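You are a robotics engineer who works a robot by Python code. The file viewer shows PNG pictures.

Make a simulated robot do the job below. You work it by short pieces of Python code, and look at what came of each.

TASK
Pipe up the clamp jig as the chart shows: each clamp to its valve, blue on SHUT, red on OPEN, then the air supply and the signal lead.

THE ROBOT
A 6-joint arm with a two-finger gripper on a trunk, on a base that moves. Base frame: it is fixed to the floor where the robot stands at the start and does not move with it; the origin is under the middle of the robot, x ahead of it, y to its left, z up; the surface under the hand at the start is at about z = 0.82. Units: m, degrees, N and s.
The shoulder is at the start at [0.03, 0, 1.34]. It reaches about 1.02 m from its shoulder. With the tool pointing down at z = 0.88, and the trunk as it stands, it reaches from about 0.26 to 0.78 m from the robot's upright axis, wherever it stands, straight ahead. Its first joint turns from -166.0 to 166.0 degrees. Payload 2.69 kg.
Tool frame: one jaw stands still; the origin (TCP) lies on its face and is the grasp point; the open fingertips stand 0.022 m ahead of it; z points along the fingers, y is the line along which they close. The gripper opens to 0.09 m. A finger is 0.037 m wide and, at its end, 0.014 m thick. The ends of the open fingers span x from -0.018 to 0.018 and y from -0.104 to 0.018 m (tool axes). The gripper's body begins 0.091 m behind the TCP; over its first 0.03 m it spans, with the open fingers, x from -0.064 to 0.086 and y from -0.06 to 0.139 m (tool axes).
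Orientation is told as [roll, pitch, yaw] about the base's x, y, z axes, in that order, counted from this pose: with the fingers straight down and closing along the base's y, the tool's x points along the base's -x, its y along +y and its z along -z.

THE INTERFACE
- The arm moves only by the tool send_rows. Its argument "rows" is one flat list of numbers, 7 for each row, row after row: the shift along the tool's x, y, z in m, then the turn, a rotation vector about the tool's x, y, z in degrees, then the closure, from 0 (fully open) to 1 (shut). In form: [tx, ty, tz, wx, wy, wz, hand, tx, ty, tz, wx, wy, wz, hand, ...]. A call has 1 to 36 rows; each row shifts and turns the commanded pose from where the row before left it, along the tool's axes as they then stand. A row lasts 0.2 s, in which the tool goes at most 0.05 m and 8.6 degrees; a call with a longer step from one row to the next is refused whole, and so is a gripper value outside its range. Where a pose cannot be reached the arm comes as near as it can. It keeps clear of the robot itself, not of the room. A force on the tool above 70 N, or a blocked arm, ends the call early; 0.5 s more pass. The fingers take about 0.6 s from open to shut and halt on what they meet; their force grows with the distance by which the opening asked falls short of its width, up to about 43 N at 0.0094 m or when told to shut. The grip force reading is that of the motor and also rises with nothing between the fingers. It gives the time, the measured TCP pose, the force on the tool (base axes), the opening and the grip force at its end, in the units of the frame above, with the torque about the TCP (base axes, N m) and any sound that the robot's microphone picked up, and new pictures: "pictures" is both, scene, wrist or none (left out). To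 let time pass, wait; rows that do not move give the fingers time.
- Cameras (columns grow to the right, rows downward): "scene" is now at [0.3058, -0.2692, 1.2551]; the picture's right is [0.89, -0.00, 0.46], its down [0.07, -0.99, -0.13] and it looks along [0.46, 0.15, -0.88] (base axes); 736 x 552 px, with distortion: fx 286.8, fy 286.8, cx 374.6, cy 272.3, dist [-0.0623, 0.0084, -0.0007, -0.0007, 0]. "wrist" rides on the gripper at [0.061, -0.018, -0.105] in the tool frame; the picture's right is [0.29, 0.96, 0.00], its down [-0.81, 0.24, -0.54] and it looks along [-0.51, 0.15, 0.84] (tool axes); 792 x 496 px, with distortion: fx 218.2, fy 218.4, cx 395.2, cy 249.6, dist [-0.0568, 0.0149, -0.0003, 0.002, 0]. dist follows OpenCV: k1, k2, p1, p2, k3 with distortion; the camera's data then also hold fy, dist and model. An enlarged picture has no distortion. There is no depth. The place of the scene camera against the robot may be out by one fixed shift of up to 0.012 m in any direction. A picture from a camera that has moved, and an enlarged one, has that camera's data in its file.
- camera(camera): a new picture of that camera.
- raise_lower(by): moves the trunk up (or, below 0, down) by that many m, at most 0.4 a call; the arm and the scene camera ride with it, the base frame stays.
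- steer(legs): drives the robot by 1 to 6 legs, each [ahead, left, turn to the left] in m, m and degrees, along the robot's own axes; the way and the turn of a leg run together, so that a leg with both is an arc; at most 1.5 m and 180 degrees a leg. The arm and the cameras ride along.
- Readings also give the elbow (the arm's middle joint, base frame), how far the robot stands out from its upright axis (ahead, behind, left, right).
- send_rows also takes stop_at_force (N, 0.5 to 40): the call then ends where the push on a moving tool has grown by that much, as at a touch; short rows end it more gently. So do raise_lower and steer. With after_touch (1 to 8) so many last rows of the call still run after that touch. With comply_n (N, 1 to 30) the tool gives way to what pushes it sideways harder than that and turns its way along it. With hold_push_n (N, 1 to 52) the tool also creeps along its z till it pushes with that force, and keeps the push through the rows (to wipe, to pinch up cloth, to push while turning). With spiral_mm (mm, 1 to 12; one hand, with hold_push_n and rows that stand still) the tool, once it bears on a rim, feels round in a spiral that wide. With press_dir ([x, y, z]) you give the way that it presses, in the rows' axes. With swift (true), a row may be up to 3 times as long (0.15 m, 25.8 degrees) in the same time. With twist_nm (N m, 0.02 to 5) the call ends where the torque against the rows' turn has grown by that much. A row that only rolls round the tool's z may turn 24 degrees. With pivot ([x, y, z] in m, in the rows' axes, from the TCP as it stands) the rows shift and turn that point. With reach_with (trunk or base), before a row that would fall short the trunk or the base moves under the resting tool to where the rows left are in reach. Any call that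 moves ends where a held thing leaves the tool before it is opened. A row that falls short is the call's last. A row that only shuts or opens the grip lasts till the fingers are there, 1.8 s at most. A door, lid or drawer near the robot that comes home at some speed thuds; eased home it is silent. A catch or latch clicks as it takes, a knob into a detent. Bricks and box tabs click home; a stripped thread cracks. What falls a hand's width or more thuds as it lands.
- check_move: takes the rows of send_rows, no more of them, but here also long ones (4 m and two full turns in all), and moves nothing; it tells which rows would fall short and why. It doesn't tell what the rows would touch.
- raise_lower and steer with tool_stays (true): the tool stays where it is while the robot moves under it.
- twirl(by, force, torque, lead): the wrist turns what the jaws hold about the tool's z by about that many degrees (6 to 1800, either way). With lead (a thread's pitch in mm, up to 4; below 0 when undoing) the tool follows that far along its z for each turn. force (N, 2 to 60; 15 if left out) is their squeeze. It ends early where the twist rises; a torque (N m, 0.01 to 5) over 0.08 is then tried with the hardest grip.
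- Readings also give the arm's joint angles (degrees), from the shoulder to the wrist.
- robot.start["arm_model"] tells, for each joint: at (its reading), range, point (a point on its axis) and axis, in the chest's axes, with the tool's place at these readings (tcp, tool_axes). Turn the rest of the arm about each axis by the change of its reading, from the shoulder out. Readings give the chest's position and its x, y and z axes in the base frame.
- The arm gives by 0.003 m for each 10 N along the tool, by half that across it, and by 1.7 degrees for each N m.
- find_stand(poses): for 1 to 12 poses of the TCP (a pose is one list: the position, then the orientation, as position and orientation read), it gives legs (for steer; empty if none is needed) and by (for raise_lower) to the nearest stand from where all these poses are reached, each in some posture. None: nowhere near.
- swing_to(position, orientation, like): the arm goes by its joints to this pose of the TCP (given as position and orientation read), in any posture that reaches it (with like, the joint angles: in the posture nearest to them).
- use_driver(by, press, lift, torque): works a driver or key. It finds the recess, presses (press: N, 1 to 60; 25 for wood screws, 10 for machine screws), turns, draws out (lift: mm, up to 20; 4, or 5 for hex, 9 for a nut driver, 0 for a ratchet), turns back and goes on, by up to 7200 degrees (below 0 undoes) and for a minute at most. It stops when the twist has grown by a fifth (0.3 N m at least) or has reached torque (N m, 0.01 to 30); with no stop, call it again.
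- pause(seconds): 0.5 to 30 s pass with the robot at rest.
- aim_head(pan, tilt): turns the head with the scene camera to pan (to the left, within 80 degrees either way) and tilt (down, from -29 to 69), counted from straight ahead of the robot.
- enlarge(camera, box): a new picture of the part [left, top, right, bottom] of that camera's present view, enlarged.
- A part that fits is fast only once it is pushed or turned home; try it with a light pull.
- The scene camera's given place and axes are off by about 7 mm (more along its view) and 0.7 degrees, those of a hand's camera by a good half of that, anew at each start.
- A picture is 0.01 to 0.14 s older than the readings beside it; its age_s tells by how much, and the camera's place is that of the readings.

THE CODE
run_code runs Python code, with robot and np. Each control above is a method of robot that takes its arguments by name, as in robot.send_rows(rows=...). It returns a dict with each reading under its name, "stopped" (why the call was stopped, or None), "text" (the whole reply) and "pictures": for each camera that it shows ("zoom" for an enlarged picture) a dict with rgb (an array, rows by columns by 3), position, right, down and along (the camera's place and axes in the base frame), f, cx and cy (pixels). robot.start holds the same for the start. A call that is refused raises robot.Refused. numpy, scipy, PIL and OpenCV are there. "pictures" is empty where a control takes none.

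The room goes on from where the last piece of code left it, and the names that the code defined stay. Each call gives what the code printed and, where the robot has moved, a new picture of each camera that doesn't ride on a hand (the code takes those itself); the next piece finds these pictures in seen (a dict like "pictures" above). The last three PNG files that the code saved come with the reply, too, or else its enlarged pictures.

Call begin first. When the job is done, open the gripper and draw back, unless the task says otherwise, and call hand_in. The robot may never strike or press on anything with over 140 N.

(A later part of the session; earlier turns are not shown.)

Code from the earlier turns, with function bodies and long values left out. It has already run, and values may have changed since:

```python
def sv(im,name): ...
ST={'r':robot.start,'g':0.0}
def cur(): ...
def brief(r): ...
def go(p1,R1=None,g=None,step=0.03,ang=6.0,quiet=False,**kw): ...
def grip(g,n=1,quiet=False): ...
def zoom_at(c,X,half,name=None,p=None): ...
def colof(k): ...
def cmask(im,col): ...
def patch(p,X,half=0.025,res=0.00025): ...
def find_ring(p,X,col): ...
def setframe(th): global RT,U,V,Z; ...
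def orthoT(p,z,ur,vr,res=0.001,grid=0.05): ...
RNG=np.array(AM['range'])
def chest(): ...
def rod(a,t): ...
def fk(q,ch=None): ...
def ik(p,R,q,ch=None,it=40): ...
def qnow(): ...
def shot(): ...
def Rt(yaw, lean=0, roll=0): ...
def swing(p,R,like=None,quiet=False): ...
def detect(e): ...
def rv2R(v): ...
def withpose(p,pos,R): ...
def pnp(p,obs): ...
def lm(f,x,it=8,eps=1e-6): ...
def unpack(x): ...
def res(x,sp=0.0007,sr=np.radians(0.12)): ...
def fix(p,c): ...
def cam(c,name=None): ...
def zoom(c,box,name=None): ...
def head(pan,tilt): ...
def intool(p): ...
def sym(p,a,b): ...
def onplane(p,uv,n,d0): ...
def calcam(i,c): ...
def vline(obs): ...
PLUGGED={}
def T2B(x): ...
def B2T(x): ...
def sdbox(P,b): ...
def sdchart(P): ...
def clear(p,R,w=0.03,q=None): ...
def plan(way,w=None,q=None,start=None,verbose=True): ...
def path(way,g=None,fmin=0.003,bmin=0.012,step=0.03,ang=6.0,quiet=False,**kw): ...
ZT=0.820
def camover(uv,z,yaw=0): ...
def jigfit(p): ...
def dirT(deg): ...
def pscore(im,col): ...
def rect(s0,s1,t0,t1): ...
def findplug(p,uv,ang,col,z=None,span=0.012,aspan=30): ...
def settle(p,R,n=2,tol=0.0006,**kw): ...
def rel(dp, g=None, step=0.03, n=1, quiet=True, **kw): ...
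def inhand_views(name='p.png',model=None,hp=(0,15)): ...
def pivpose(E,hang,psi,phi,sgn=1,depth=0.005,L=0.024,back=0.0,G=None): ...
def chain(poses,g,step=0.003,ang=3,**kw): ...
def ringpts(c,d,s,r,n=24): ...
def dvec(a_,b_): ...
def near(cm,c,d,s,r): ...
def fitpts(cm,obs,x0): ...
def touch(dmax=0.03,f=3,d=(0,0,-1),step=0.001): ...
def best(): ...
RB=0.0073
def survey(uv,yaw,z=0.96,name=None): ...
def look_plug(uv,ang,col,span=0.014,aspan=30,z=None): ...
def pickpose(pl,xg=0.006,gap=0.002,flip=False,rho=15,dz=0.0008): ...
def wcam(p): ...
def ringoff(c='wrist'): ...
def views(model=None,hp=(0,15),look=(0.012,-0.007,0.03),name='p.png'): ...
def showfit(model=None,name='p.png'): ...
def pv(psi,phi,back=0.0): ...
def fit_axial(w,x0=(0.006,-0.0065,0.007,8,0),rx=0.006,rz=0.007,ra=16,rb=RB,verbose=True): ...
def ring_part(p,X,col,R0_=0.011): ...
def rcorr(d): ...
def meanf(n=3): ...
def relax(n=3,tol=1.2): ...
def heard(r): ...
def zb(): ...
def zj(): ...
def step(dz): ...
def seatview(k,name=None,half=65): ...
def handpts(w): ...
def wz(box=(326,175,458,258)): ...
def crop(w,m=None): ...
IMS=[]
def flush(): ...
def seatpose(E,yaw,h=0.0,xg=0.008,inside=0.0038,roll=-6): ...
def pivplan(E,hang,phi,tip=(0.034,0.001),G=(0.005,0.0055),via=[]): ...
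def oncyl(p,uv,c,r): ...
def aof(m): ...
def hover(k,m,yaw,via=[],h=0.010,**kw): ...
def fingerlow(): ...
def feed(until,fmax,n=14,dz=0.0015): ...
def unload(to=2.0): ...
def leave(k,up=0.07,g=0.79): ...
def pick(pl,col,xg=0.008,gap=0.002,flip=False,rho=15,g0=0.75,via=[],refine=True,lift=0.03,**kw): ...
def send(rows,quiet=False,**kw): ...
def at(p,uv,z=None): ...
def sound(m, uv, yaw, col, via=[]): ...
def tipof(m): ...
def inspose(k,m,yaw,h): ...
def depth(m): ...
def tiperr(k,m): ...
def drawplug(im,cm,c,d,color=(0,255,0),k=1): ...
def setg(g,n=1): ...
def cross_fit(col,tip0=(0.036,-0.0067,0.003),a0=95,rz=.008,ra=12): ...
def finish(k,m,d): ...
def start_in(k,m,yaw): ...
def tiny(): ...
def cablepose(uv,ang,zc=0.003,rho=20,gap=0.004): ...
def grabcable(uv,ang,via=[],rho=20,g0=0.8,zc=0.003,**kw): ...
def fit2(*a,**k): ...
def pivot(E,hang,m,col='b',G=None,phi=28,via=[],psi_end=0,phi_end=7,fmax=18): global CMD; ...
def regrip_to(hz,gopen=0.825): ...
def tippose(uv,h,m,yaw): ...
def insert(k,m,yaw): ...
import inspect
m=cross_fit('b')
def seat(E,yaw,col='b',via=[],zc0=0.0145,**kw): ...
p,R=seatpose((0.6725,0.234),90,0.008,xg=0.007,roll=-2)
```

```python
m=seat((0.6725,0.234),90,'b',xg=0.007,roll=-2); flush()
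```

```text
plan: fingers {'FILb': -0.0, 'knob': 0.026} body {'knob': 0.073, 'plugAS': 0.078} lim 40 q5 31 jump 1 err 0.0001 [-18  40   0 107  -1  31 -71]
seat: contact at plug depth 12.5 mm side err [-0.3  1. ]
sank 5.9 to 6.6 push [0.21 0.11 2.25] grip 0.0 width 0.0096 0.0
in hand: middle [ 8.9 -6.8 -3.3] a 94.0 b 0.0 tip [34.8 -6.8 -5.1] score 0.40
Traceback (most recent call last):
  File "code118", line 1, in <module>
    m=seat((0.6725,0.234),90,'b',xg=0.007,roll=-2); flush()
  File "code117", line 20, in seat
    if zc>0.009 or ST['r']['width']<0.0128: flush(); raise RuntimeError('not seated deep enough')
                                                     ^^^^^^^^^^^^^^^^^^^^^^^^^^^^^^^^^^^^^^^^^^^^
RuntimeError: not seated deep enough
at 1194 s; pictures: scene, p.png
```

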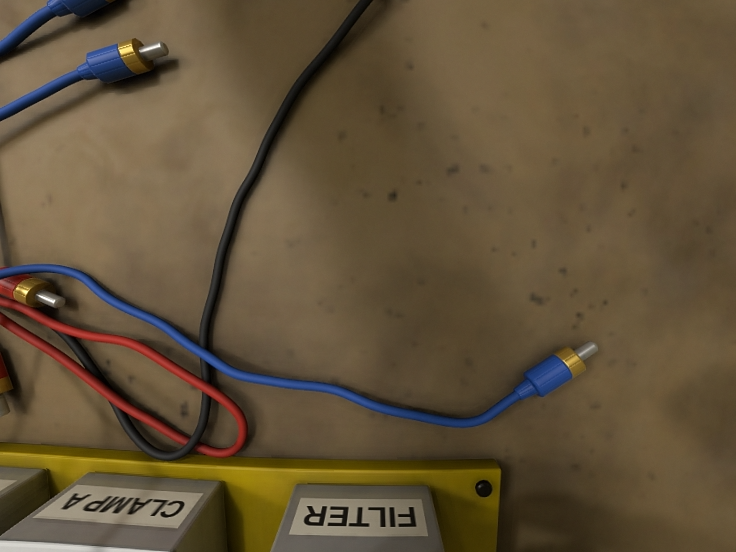

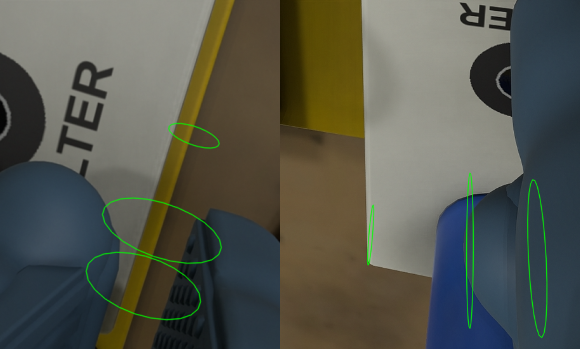

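```python
S=cam('scene'); a=at(S,(555,372)); b=at(S,(590,349)); ang=np.degrees(np.arctan2(*(b-a)[::-1])); print(a,b,ang)
pl=look_plug(a,ang,'b'); print({k:v for k,v in pl.items() if k!='im'})
print(RNG, ST['r'].get('sound'))
sv(pl['im'],'p.png')
```

```text
[0.6134 0.333 ] [0.6014 0.352 ] 122.47022332262605
{'uv': array([0.6123, 0.3339]), 'ang': 123.13286629654932, 'score': np.float64(0.8370794057846069), 'z': 0.828}
[[-164.  164.]
 [ -84.  118.]
 [   0.    0.]
 [   2.  147.]
 [-164.  164.]
 [-115.  115.]
 [-172.  172.]] None
at 1194 s; pictures: p.png
```

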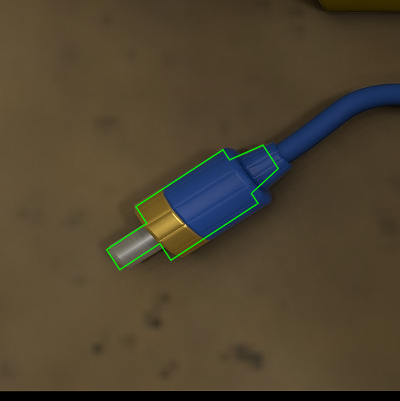

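```python
via=[(T2B((0.64,0.26,0.98)),Rt(90)),(T2B((0.62,0.31,0.98)),Rt(15)),(T2B((0.612,0.334,0.96)),Rt(-57))]
pick(pl,'b',xg=0.007,rho=15,via=via)
m=cross_fit('b'); flush()
```

```text
plan: fingers {'table': 0.0, 'plate': 0.03} body {'FILb': 0.075, 'table': 0.093} lim 28 q5 5 jump 3 err 0.0000 [-28  41   0 118  14   5  72]
wrist re-find: side -1.7 along -2.3 ang -5.1 score 0.84
touch height over the bench 0.0009
width 0.0103 0.0103 39.9
in hand: middle [ 8.5 -6.8 13.1] a 100.7 b -0.1 tip [34.  -6.8  8.3] score 0.50
at 1211 s; pictures: scene, p.png
```

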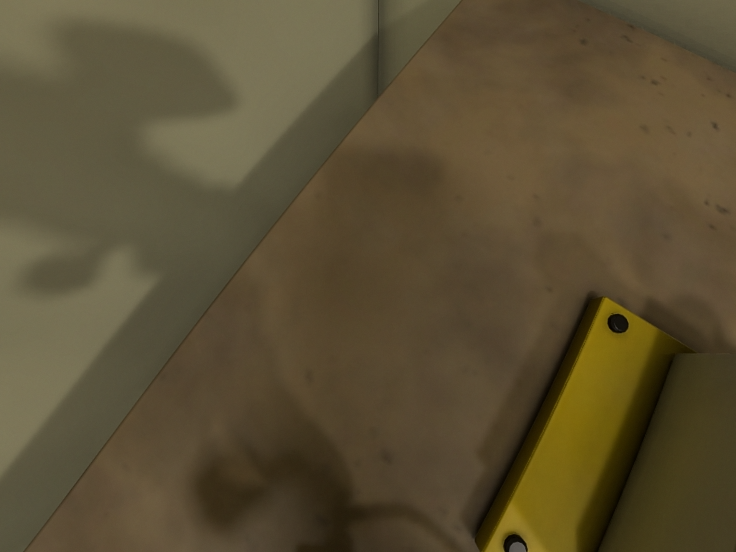

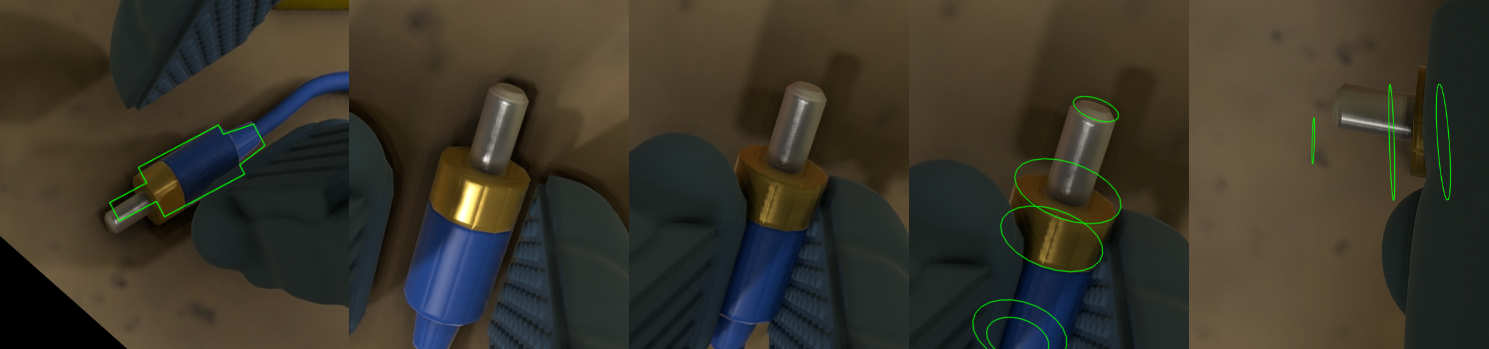

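```python
def seat(E,yaw,col='b',via=[],**kw):
    p,R=seatpose(E,yaw,0.008,**kw)
    s=plan([(p-[0,0,0.016],R)],start=(p,R),w=0.0145,q=plan(via+[(p+[0,0,0.04],R),(p,R)],verbose=False)['q'])
    if s['b']<0.006 or s['f']<-0.003: raise RuntimeError('seat refused by my check')
    path(via+[(p+[0,0,0.04],R),(p+[0,0,0.008],R)],step=0.015,ang=5,fmin=0.001,bmin=0.008,quiet=True)
    e=p-cur()[0]; rel([e[0]*.8,e[1]*.8,e[2]],n=2)
    e=p-cur()[0]
    if np.hypot(*e[:2])>0.0013: rel([e[0]*.7,e[1]*.7,0])
    r=rel([0,0,-0.02],step=0.0008,stop_at_force=3); z0=cur()[0][2]; dz=z0-(p[2]-0.008); zn=0.0145+dz
    print('seat: contact at plug depth %.1f mm'%(zn*1e3), 'side err',np.round((cur()[0]-p)@RT*1e3,1)[:2])
    if not r['stopped'] or dz>0.003 or dz<-0.0085: IMS.append(crop(wz())); flush(); raise RuntimeError('seat contact off')
    def st(tag):
        f=meanf(2); zc=zn-(z0-cur()[0][2]); print('  ',tag,'zc %.1f'%(zc*1e3),'push',np.round(f,1),ST['r']['width'],ST['r']['gripper_force']); return f,zc
    rel([0,0,-0.003],n=2); grip(0.91,1,quiet=True)
    r=rel([0,0,-0.012],step=0.001,stop_at_force=10); f,zc=st('preload')
    grip(0.865,2,quiet=True); f,zc=st('0.865')
    if zc>0.007:
        r=rel([0,0,-0.010],step=0.001,stop_at_force=max(18-f[2],3)); f,zc=st('push')
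    if zc>0.0078:
        setg(0.85,2); f,zc=st('0.85')
        r=rel([0,0,-0.008],step=0.001,stop_at_force=max(13-f[2],2)); f,zc=st('push')
    rel([0,0,max(f[2]-3,0)*0.00035],n=2)
    grip(0.91,2,quiet=True); print('width',ST['r']['width'],ST['r']['gripper_force'])
    rel([0,0,0.035],step=0.005)
    m=cross_fit(col)
    if zc>0.009 or ST['r']['width']<0.0126: flush(); raise RuntimeError('not seated deep enough')
    if not -0.001<m[0][0]<0.0125: flush(); raise RuntimeError('plug slid along')
    return m
path([(T2B((0.612,0.334,0.92)),Rt(-57)),(T2B((0.62,0.32,0.94)),Rt(15)),(T2B((0.65,0.28,0.95)),Rt(90))],step=0.012,ang=6)
p,R=seatpose((0.6725,0.234),90,0.008,xg=0.007,roll=-2)
path([(p+[0,0,0.03],R)],step=0.012,ang=4)
cam('wrist','w.png'); sv(crop(wz()),'p.png')
```

```text
plan: fingers {'table': 0.044, 'plate': 0.049} body {'lwall': 0.101, 'FILb': 0.113} lim 30 q5 15 jump 7 err 0.0000 [-22  34   0 106   0  40 -67]
clock: 1217.6 | position: [0.6976, 0.1302, 0.9518] | orientation: [-0.2, -0.1, 77.2] | force: [-0.9, -0.7, -0.2] | wrist_torque: [-0.01, 0.01, 0.0] | width: 0.0103 | gripper_force: 39.5 | joint angles: [-22.9, 33.3, 0.0, 106.1, -0.1, 40.4, -66.8] | joints allow a turn about the tool's z of: [240.0, -100.0]
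plan: fingers {'FILb': 0.038, 'knob': 0.045} body {'knob': 0.116, 'plugAS': 0.121} lim 40 q5 36 jump 1 err 0.0000 [-18  35   0 107  -1  36 -71]
clock: 1218.9 | position: [0.7034, 0.0872, 0.9304] | orientation: [-1.7, 0.1, 77.3] | force: [-0.5, 0.2, -0.4] | wrist_torque: [-0.02, -0.01, 0.0] | width: 0.0103 | gripper_force: 39.4 | joint angles: [-18.5, 34.8, 0.0, 107.6, -1.2, 35.7, -70.4] | joints allow a turn about the tool's z of: [240.0, -100.0]
at 1219 s; pictures: scene, w.png, p.png
```

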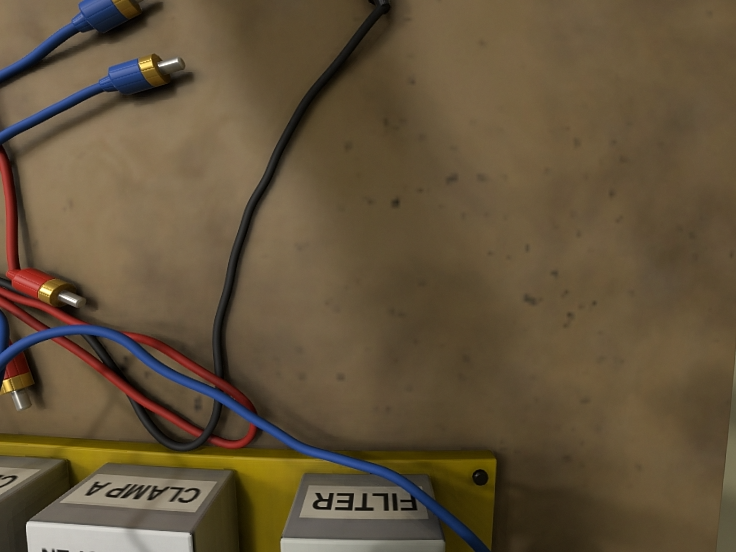

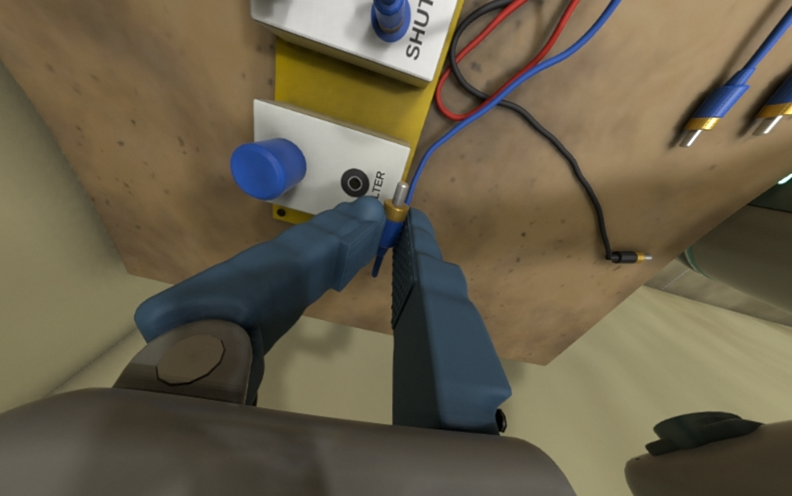

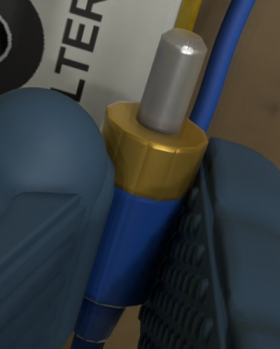

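```python
src=inspect.getsource(seat).replace("dz>0.003 or","dz>0.0065 or")
def redef(src):
    import linecache,random
    fn='<def%d>'%random.randrange(10**9); linecache.cache[fn]=(len(src),None,src.splitlines(True),fn); exec(compile(src,fn,'exec'),globals())
redef(src)
m=seat((0.6725,0.234),90,'b',xg=0.007,roll=-2); flush()
```

```text
plan: fingers {'FILb': -0.0, 'knob': 0.026} body {'knob': 0.073, 'plugAS': 0.078} lim 39 q5 30 jump 1 err 0.0001 [-18  40   0 108  -1  30 -71]
seat: contact at plug depth 15.3 mm side err [0.9 1.8]
   preload zc 15.5 push [0.6 0.4 1.9] 0.011 11.2
   0.865 zc 14.9 push [-0.6  0.4  0.2] 0.0118 0.0
   push zc 7.1 push [-0.1  0.2  3. ] 0.0118 0.0
width 0.0083 0.8
in hand: middle [20.8 -6.7 12.6] a 95.9 b 0.4 tip [46.7 -6.5 10. ] score 0.41
Traceback (most recent call last):
  File "code122", line 6, in <module>
    m=seat((0.6725,0.234),90,'b',xg=0.007,roll=-2); flush()
RuntimeError: not seated deep enough
at 1237 s; pictures: scene, p.png
```

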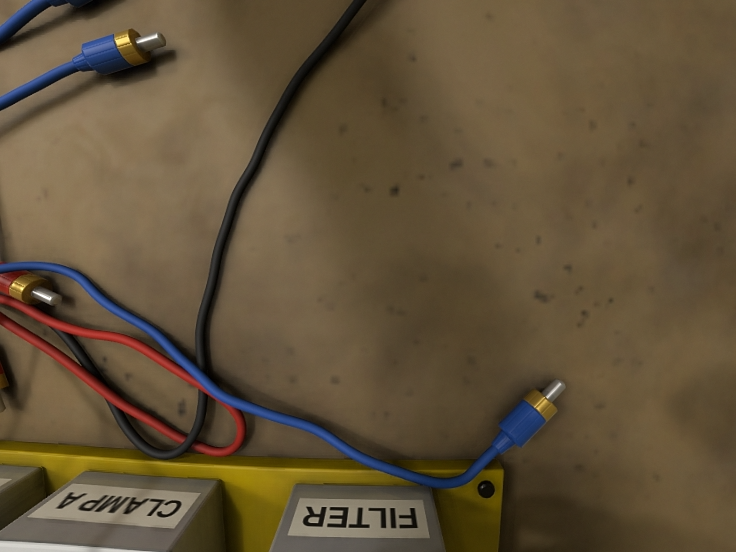

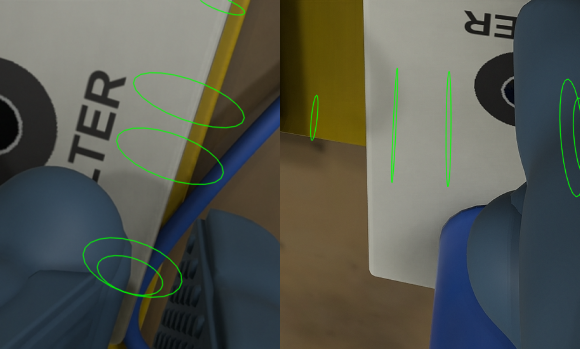

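```python
def seat(E,yaw,col='b',via=[],**kw):
    p,R=seatpose(E,yaw,0.008,**kw)
    s=plan([(p-[0,0,0.016],R)],start=(p,R),w=0.0145,q=plan(via+[(p+[0,0,0.04],R),(p,R)],verbose=False)['q'])
    if s['b']<0.006 or s['f']<-0.003: raise RuntimeError('seat refused by my check')
    path(via+[(p+[0,0,0.04],R),(p+[0,0,0.008],R)],step=0.015,ang=5,fmin=0.001,bmin=0.008,quiet=True)
    e=p-cur()[0]; rel([e[0]*.8,e[1]*.8,e[2]],n=2)
    e=p-cur()[0]
    if np.hypot(*e[:2])>0.0013: rel([e[0]*.7,e[1]*.7,0])
    r=rel([0,0,-0.02],step=0.0008,stop_at_force=3); z0=cur()[0][2]; dz=z0-(p[2]-0.008); zn=0.0145+dz
    print('seat: contact at plug depth %.1f mm'%(zn*1e3), 'side err',np.round((cur()[0]-p)@RT*1e3,1)[:2])
    if not r['stopped'] or dz>0.0065 or dz<-0.0085: IMS.append(crop(wz())); flush(); raise RuntimeError('seat contact off')
    def st(tag):
        f=meanf(2); zc=zn-(z0-cur()[0][2]); print('  ',tag,'zc %.1f'%(zc*1e3),'push',np.round(f,1),ST['r']['width'],ST['r']['gripper_force']); return f,zc
    def load(to):
        f=meanf(2)
        for i in range(5):
            if f[2]>to-2.5: break
            rel([0,0,-min((to-f[2])*0.00036,0.004)],n=2); f=meanf(2)
        return st('load')
    f,zc=load(13); IMS.append(crop(wz()))
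    if f[2]<8: flush(); raise RuntimeError('no preload')
    grip(0.89,2,quiet=True); f,zc=st('0.89')
    f,zc=load(17)
    if zc>0.0075:
        rel([0,0,-0.0015],g=0.855,n=1); f,zc=st('0.855')
        f,zc=load(14)
    rel([0,0,max(f[2]-4,0)*0.00035],n=2)
    grip(0.91,2,quiet=True) if ST['g']<0.88 else grip(0.93,2,quiet=True)
    print('width',ST['r']['width'],ST['r']['gripper_force'])
    rel([0,0,0.035],step=0.005)
    m=cross_fit(col)
    if zc>0.009 or ST['r']['width']<0.0124: flush(); raise RuntimeError('not seated deep enough')
    if not -0.001<m[0][0]<0.0125: flush(); raise RuntimeError('plug slid along')
    return m
S=cam('scene'); a=at(S,(528,418)); b=at(S,(556,387)); ang=np.degrees(np.arctan2(*(b-a)[::-1])); print(a,b,ang)
pl=look_plug(a,ang,'b'); print({k:v for k,v in pl.items() if k!='im'})
via=[(T2B((0.64,0.26,0.98)),Rt(90)),(T2B((0.63,0.31,0.98)),Rt(15)),(T2B((0.635,0.32,0.96)),Rt(-40))]
pick(pl,'b',xg=0.007,rho=15,via=via); flush()
```

```text
[0.6387 0.3175] [0.6221 0.3317] 139.56610816339767
{'uv': array([0.6362, 0.3162]), 'ang': 140.79497236363102, 'score': np.float64(0.7860518097877502), 'z': 0.828}
plan: fingers {'table': 0.0, 'plate': 0.008} body {'FILb': 0.058, 'knob': 0.072} lim 32 q5 11 jump 4 err 0.0000 [-23  43   0 115  38  11  26]
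wrist re-find: side 1.1 along -0.9 ang -6.3 score 0.92
touch height over the bench 0.0021
width 0.0125 0.0125 38.3
at 1252 s; pictures: scene, p.png
```

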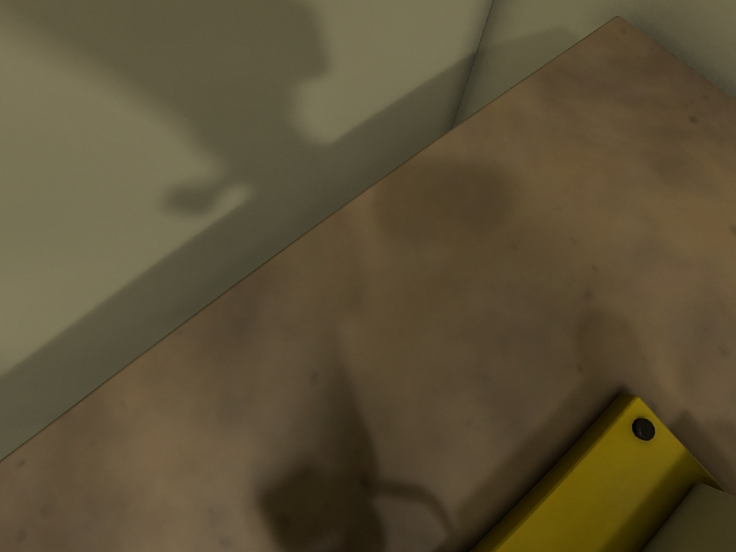

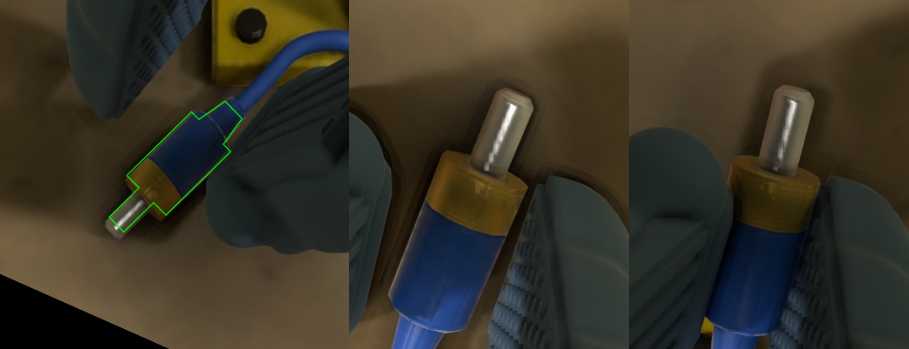

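```python
path([(T2B((0.63,0.31,0.93)),Rt(-39,0,10)),(T2B((0.60,0.24,1.02)),Rt(20)),(T2B((0.60,0.14,1.05)),Rt(90)),(T2B((0.64,0.01,1.05)),Rt(90))],step=0.015,ang=6)
cam('wrist','w.png');
```

```text
plan: fingers {'FILb': 0.036, 'plate': 0.036} body {'knob': 0.097, 'FILb': 0.098} lim 29 q5 16 jump 6 err 0.0001 [  8  19   0 111   0  49 -98]
clock: 1260.9 | position: [0.6255, -0.1303, 1.0512] | orientation: [-0.3, -0.1, 77.0] | force: [-0.8, -0.4, 0.0] | wrist_torque: [0.01, 0.01, -0.01] | width: 0.0125 | gripper_force: 38.5 | joint angles: [7.5, 18.7, 0.0, 111.9, 0.0, 49.0, -97.1] | joints allow a turn about the tool's z of: [270.0, -70.0]
at 1261 s; pictures: scene, w.png
```

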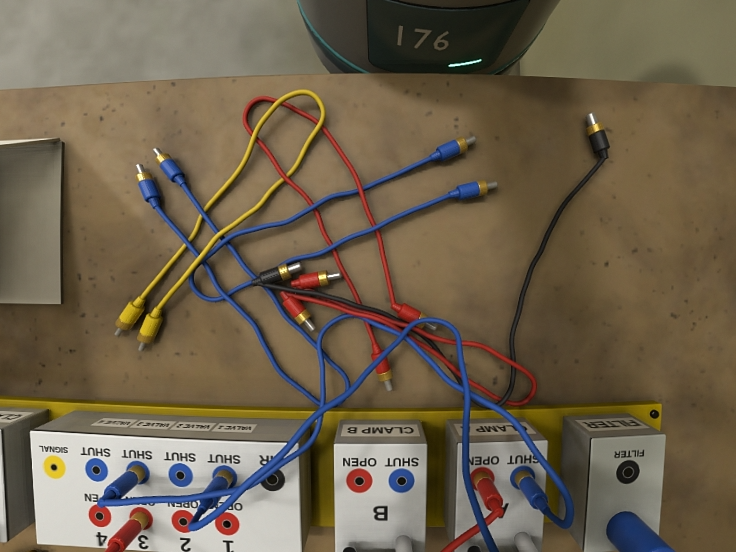

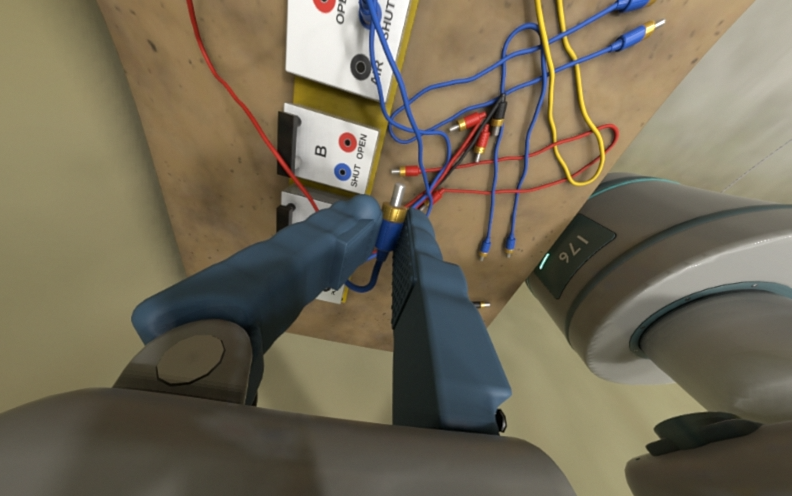

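```python
p,R=seatpose((0.6725,0.012),90,0.008,xg=0.007,roll=-2)
path([(T2B((0.63,0.01,0.97)),R),(p+[0,0,0.03],R)],step=0.012,ang=4)
print(pivplan((0.6725,0.01),0,26))
cam('wrist','w.png'); sv(crop(wz()),'p.png')
```

```text
plan: fingers {'Bb': 0.038, 'barB': 0.053} body {'barB': 0.118, 'plugAO': 0.12} lim 29 q5 33 jump 2 err 0.0000 [  7  33   0 112   1  33 -97]
clock: 1263.8 | position: [0.6556, -0.1287, 0.9316] | orientation: [-1.8, -0.2, 77.4] | force: [0.4, -0.5, 0.1] | wrist_torque: [-0.01, -0.01, 0.03] | width: 0.0125 | gripper_force: 38.0 | joint angles: [6.2, 32.5, 0.0, 112.1, 0.5, 33.4, -96.6] | joints allow a turn about the tool's z of: [270.0, -70.0]
plan: fingers {'Bb': 0.004, 'plate': 0.029} body {'barB': 0.018, 'plugS1': 0.019} lim -15 q5 41 jump 5 err 0.0001 [   8   39    0  106   -1   41 -187]
{'f': np.float64(0.0036239382822637204), 'b': np.float64(0.018495012226798505), 'lim': np.float64(-14.782466519981739), 'err': np.float64(8.643839833352245e-05), 'q': array([   7.8021,   39.2752,    0.    ,  105.8025,   -1.0528,   40.7922, -186.7825]), 'q5': np.float64(40.79220942758183), 'jump': np.float64(4.664507694574404), 'chart': np.float64(0.21348170644434386), 'wall': np.float64(0.18532638253805284)}
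at 1265 s; pictures: scene, w.png, p.png
```

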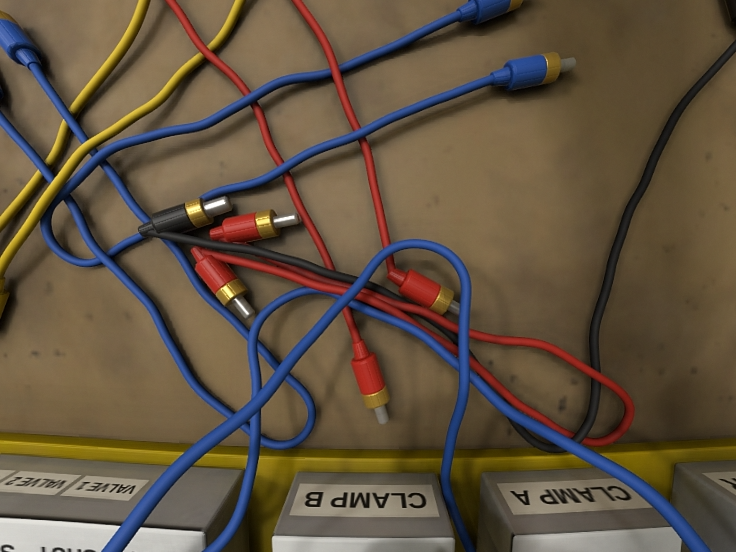

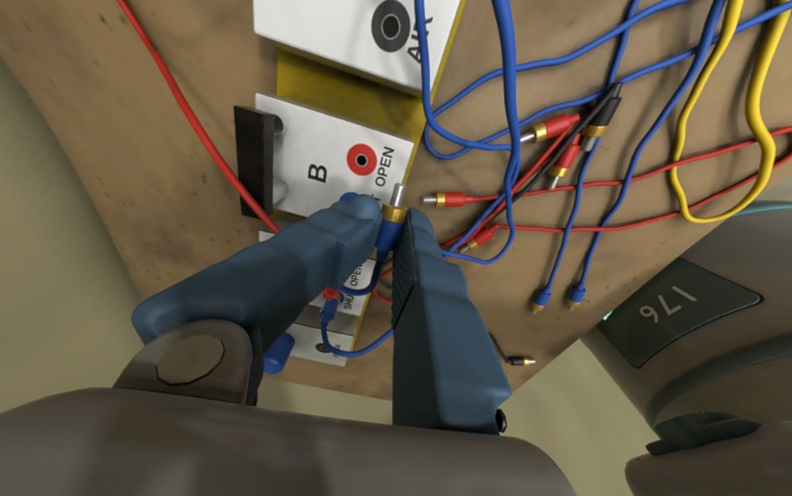

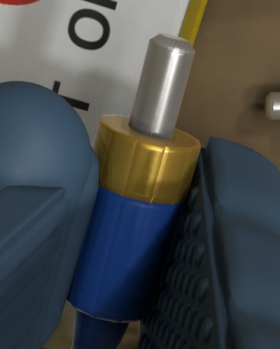

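```python
m=seat((0.6725,0.012),90,'b',xg=0.007,roll=-2); flush()
```

```text
plan: fingers {'Bb': -0.0, 'plate': 0.032} body {'barB': 0.076, 'plugAO': 0.077} lim 35 q5 28 jump 1 err 0.0001 [  6  38   0 112   1  28 -97]
seat: contact at plug depth 14.7 mm side err [1.2 1.6]
   load zc 12.8 push [-2.  -0.4 11.6] 0.0125 38.8
   0.89 zc 13.4 push [-0.2  0.3  0.9] 0.0127 14.9
   load zc 10.1 push [-2.1  3.3 17.8] 0.0132 15.2
   0.855 zc 5.3 push [-2.2  2.2  9.7] 0.0141 1.9
   load zc 5.3 push [-2.6  1.1 12.4] 0.0141 2.3
width 0.0136 23.8
in hand: middle [ 5.  -6.9 13.4] a 97.4 b -0.4 tip [30.8 -7.1 10.1] score 0.68
at 1287 s; pictures: scene, p.png
```

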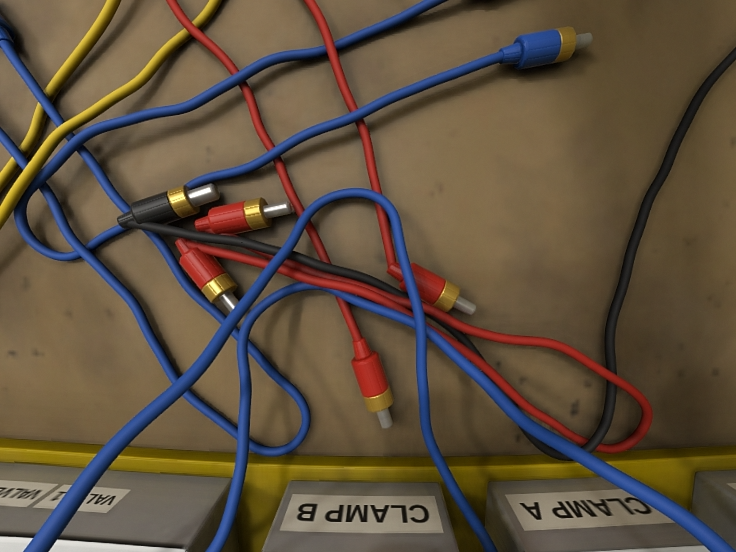

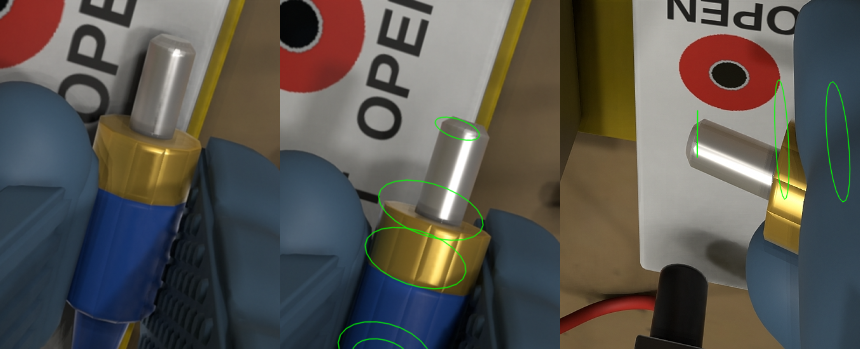

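```python
m=cross_fit('b',tip0=(0.033,-0.0067,0.006),a0=80,rz=0.006,ra=14); flush()
```

```text
in hand: middle [ 6.7 -6.6 -0.1] a 69.1 b 0.3 tip [31.  -6.4  9.1] score 0.77
at 1289 s; pictures: scene, p.png
```

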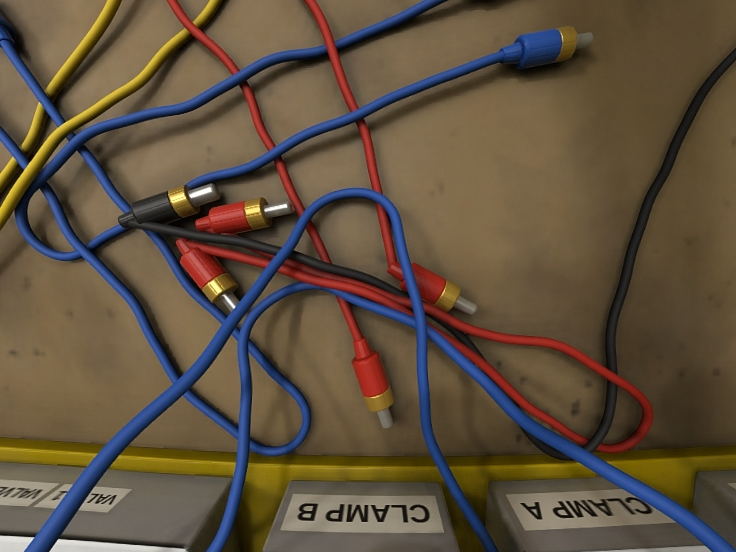

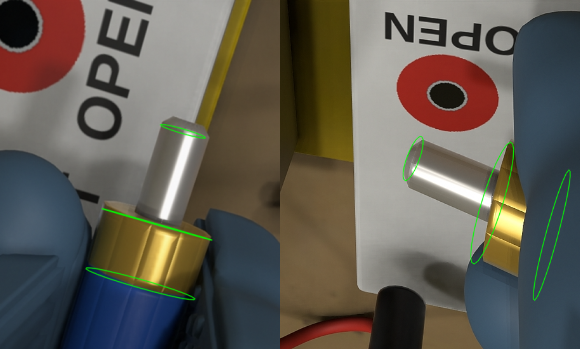

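```python
def seat(E,yaw,col='b',via=[],zt=0.0072,**kw):
    p,R=seatpose(E,yaw,0.008,**kw)
    s=plan([(p-[0,0,0.016],R)],start=(p,R),w=0.0145,q=plan(via+[(p+[0,0,0.04],R),(p,R)],verbose=False)['q'])
    if s['b']<0.006 or s['f']<-0.003: raise RuntimeError('seat refused by my check')
    path(via+[(p+[0,0,0.04],R),(p+[0,0,0.008],R)],step=0.015,ang=5,fmin=0.001,bmin=0.008,quiet=True)
    e=p-cur()[0]; rel([e[0]*.8,e[1]*.8,e[2]],n=2)
    e=p-cur()[0]
    if np.hypot(*e[:2])>0.0013: rel([e[0]*.7,e[1]*.7,0])
    r=rel([0,0,-0.02],step=0.0008,stop_at_force=3); z0=cur()[0][2]; dz=z0-(p[2]-0.008); zn=0.0145+dz
    print('seat: contact at plug depth %.1f mm'%(zn*1e3), 'side err',np.round((cur()[0]-p)@RT*1e3,1)[:2])
    if not r['stopped'] or dz>0.0065 or dz<-0.0085: IMS.append(crop(wz())); flush(); raise RuntimeError('seat contact off')
    log=[]
    def st():
        f=meanf(2); zc=zn-(z0-cur()[0][2]); log.append('[g%.3f zc %.1f F %.0f w %.1f N %.0f]'%(ST['g'],zc*1e3,f[2],ST['r']['width']*1e3,ST['r']['gripper_force'])); return f,zc
    rel([0,0,-0.004],n=2); f,zc=st()
    if f[2]<8: rel([0,0,-0.003],n=2); f,zc=st()
    if f[2]<6: print(*log); IMS.append(crop(wz())); flush(); raise RuntimeError('no preload')
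    grip(0.91 if ST['r']['width']<0.0124 else 0.885,2,quiet=True); f,zc=st()
    for i in range(12):
        if zc<zt or f[2]>27: break
        if ST['g']>0.9 and ST['r']['width']>0.0126 and f[2]>10: grip(0.875,2,quiet=True)
        else: rel([f[0]*0.0001,f[1]*0.0001,-(0.003 if f[2]<10 else 0.0015)],n=2)
        f,zc=st()
    print(*log)
    rel([0,0,max(f[2]-3,0)*0.00033],n=2); grip(0.93,2,quiet=True)
    print('width',ST['r']['width'],ST['r']['gripper_force'])
    rel([0,0,0.035],step=0.005)
    m=cross_fit(col,tip0=(0.034,-0.0067,0.006),a0=88,rz=0.007,ra=16)
    if zc>0.009 or ST['r']['width']<0.0124: flush(); raise RuntimeError('not seated deep enough')
    if not -0.001<m[0][0]<0.0125: flush(); raise RuntimeError('plug slid along')
    return m
grip(1.0,1,quiet=True)
path([(T2B((0.62,0.02,1.02)),Rt(90)),(T2B((0.58,0.15,1.02)),Rt(20)),(T2B((0.58,0.27,0.96)),Rt(-50)),(T2B((0.58,0.30,0.87)),Rt(-60))],step=0.015,ang=6)
cam('wrist','w.png');
```

```text
plan: fingers {'table': 0.027, 'Bb': 0.04} body {'FILb': 0.087, 'table': 0.094} lim 24 q5 25 jump 6 err 0.0001 [-28  38   0 117   0  25  88]
clock: 1299.1 | position: [0.6345, 0.1653, 0.8668] | orientation: [0.0, -0.3, -72.3] | force: [0.6, -0.8, 0.4] | wrist_torque: [0.04, -0.01, 0.02] | width: 0.0132 | gripper_force: 43.1 | joint angles: [-28.5, 38.0, 0.0, 116.7, -0.8, 25.2, 88.9] | joints allow a turn about the tool's z of: [80.0, -260.0]
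at 1299 s; pictures: scene, w.png
```

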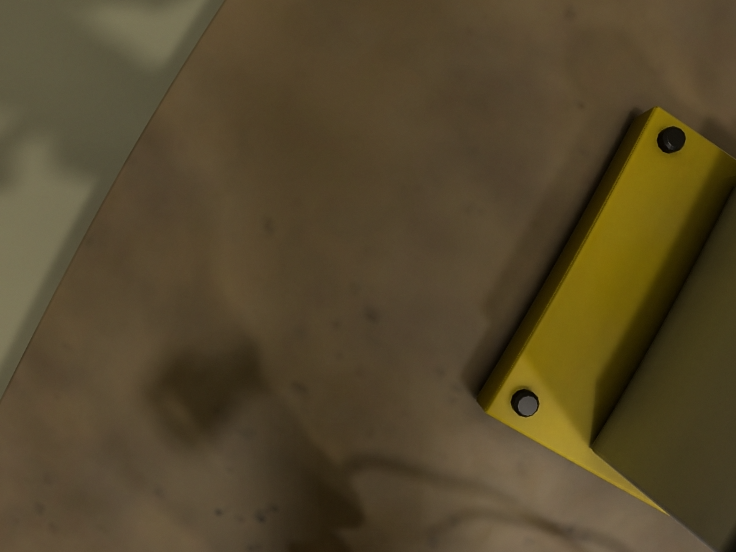

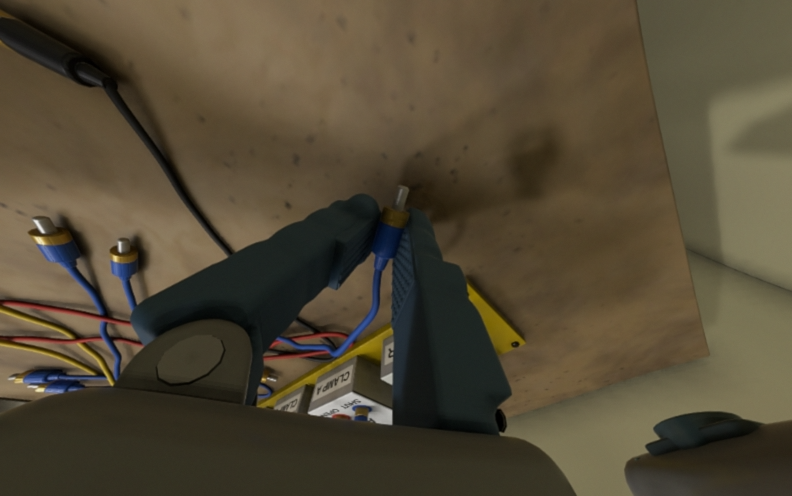

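```python
r=rel([0,0,-0.03],step=0.002,stop_at_force=3); print(r['stopped'],cur()[0])
grip(0.78,3,quiet=True); rel([0,0,0.06],step=0.01)
w=cam('wrist','w.png')
```

```text
stopped in row 15: the force on the tool changed by as much as was asked; the commanded pose now lies on the row's line, as far along as the tool got [0.6323 0.1641 0.8415]
at 1305 s; pictures: scene, w.png
```

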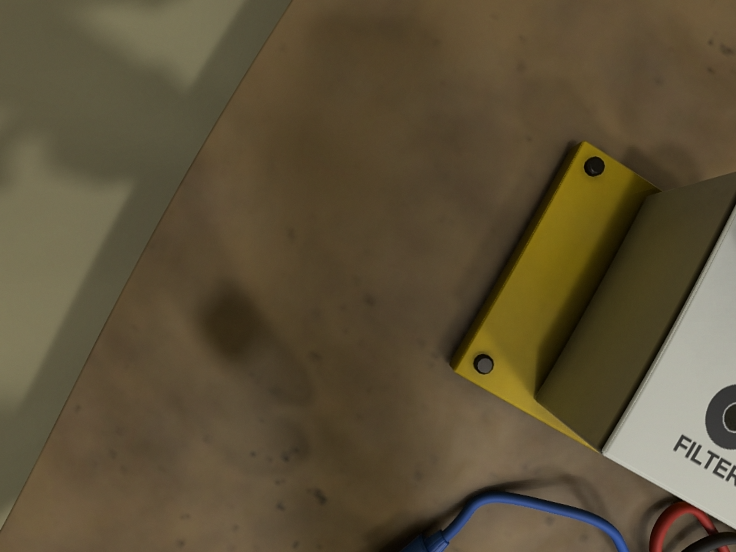

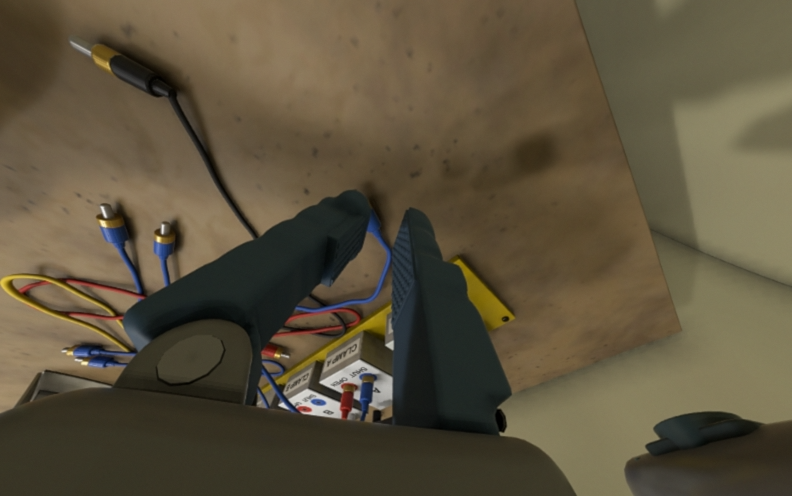

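```python
p,R=camover((0.58,0.30),0.95,-60); path([(p,R)],step=0.02)
S=cam('scene'); sv(orthoT(S,ZT+RB,(0.45,0.72),(0.1,0.42),0.0005),'p.png')
```

```text
plan: fingers {'table': 0.065, 'FILb': 0.089} body {'FILb': 0.11, 'knob': 0.116} lim 10 q5 26 jump 2 err 0.0000 [-27  17   0 137   0  26  87]
clock: 1307.9 | position: [0.5198, 0.1323, 0.9513] | orientation: [-0.2, -0.3, -72.7] | force: [0.3, 0.8, -0.1] | wrist_torque: [0.03, -0.02, -0.03] | width: 0.0192 | gripper_force: 0.2 | joint angles: [-28.4, 17.3, 0.0, 136.3, -0.7, 26.4, 89.3] | joints allow a turn about the tool's z of: [80.0, -260.0]
at 1308 s; pictures: scene, p.png
```

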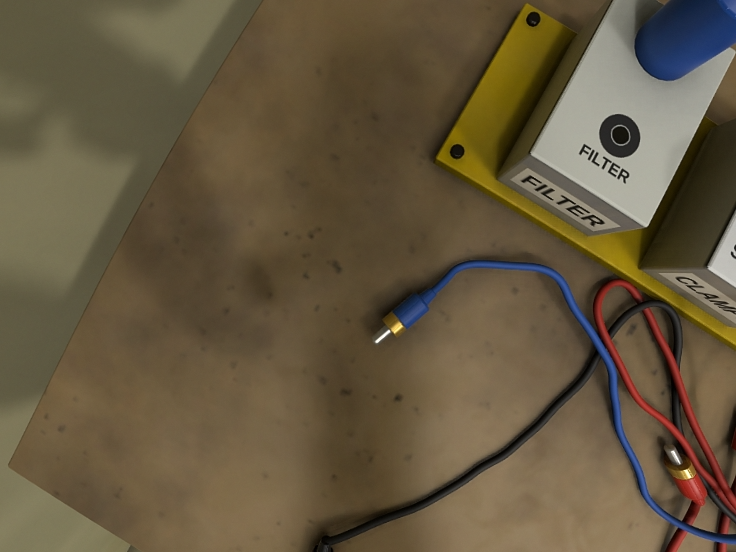

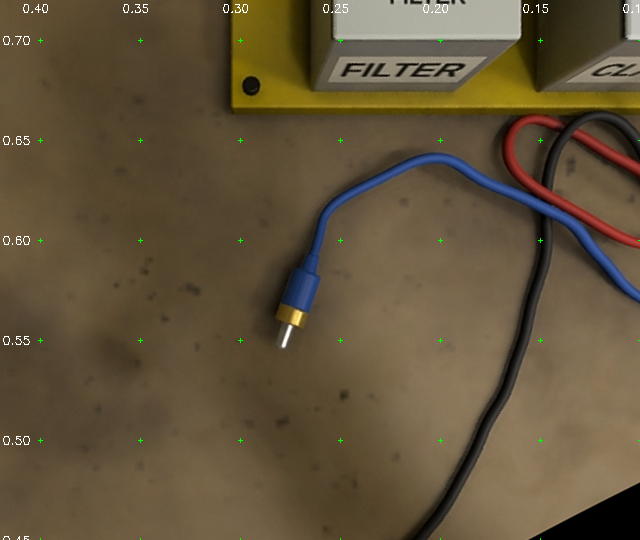

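```python
pl=look_plug((0.571,0.271),163,'b'); print({k:v for k,v in pl.items() if k!='im'})
pick(pl,'b',xg=0.007,rho=15,via=[])
path([(T2B((0.58,0.28,0.92)),Rt(-17)),(T2B((0.62,0.27,0.95)),Rt(90))],step=0.012,ang=6,quiet=True)
p,R=seatpose((0.6725,0.232),90,0.008,xg=0.007,roll=-2)
path([(p+[0,0,0.03],R)],step=0.012,ang=4,quiet=True)
IMS.append(crop(wz())); flush(); cam('wrist','w.png');
```

```text
{'uv': array([0.5711, 0.271 ]), 'ang': 160.47900694538154, 'score': np.float64(0.9769920706748962), 'z': 0.828}
plan: fingers {'table': 0.0, 'plate': 0.062} body {'FILb': 0.08, 'table': 0.093} lim 21 q5 13 jump 6 err 0.0000 [-19  39   0 126  64  13 -24]
wrist re-find: side 0.8 along -0.2 ang -4.3 score 0.91
touch height over the bench 0.0022
width 0.0121 0.0121 36.7
plan: fingers {'table': 0.044, 'FILb': 0.067} body {'FILb': 0.116, 'table': 0.13} lim 22 q5 17 jump 21 err 0.0001 [-23  30   0 112   0  37 -67]
Traceback (most recent call last):
  File "code131", line 3, in <module>
    path([(T2B((0.58,0.28,0.92)),Rt(-17)),(T2B((0.62,0.27,0.95)),Rt(90))],step=0.012,ang=6,quiet=True)
    ~~~~^^^^^^^^^^^^^^^^^^^^^^^^^^^^^^^^^^^^^^^^^^^^^^^^^^^^^^^^^^^^^^^^^^^^^^^^^^^^^^^^^^^^^^^^^^^^^^
  File "code26", line 61, in path
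    raise RuntimeError('path refused by my check')
RuntimeError: path refused by my check
at 1318 s; pictures: scene, 1439_zoom.png, 1443_zoom.png, 1448_zoom.png
```

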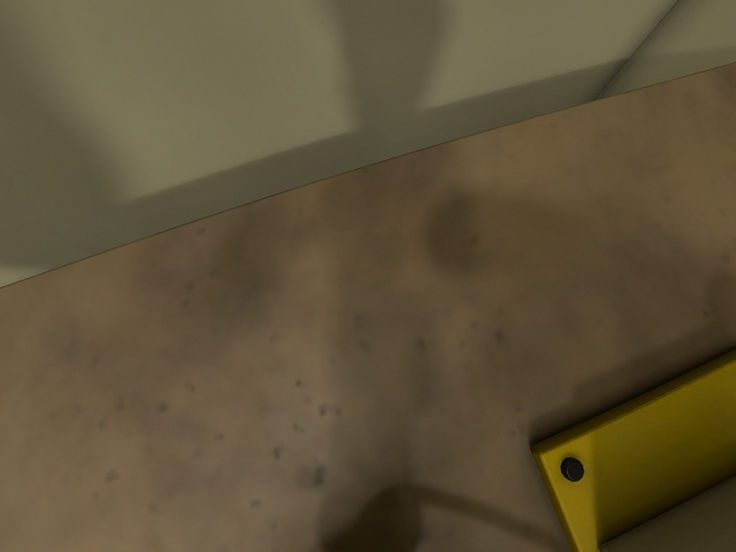

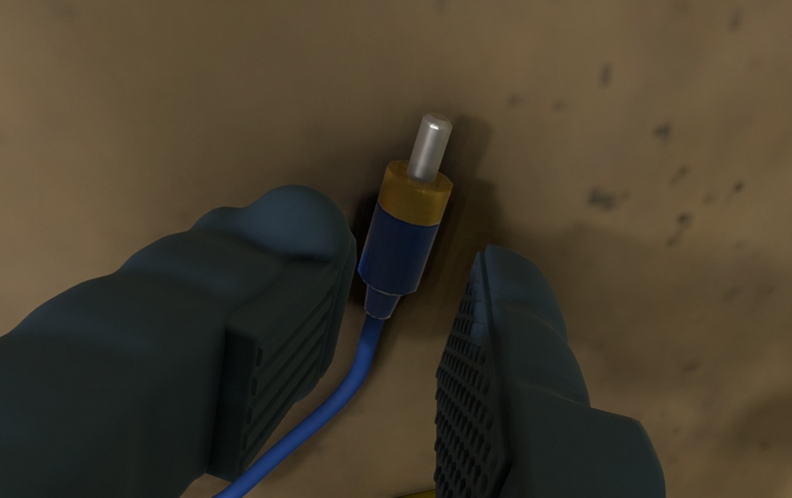

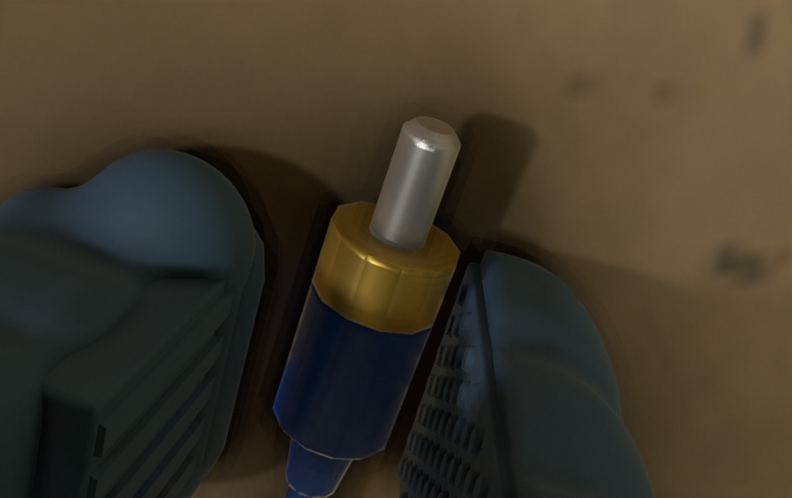

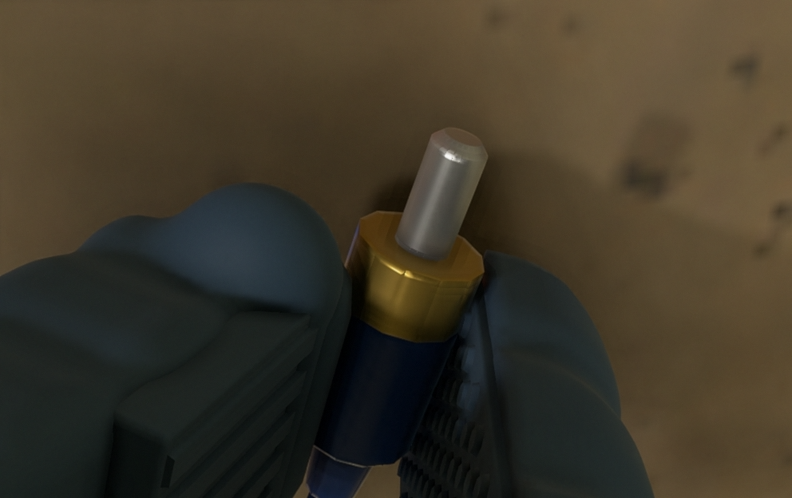

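```python
path([(T2B((0.58,0.28,0.90)),Rt(-19,0,8)),(T2B((0.585,0.28,0.93)),Rt(-17)),(T2B((0.62,0.27,0.95)),Rt(90))],step=0.012,ang=5,quiet=True)
m=seat((0.6725,0.232),90,'b',xg=0.007,roll=-2); flush()
```

```text
plan: fingers {'table': 0.046, 'FILb': 0.069} body {'FILb': 0.117, 'table': 0.132} lim 22 q5 17 jump 21 err 0.0000 [-23  30   0 112   0  37 -67]
Traceback (most recent call last):
  File "code132", line 1, in <module>
    path([(T2B((0.58,0.28,0.90)),Rt(-19,0,8)),(T2B((0.585,0.28,0.93)),Rt(-17)),(T2B((0.62,0.27,0.95)),Rt(90))],step=0.012,ang=5,quiet=True)
    ~~~~^^^^^^^^^^^^^^^^^^^^^^^^^^^^^^^^^^^^^^^^^^^^^^^^^^^^^^^^^^^^^^^^^^^^^^^^^^^^^^^^^^^^^^^^^^^^^^^^^^^^^^^^^^^^^^^^^^^^^^^^^^^^^^^^^^^
  File "code26", line 61, in path
    raise RuntimeError('path refused by my check')
RuntimeError: path refused by my check
at 1318 s; pictures: none, as the robot has not moved
```

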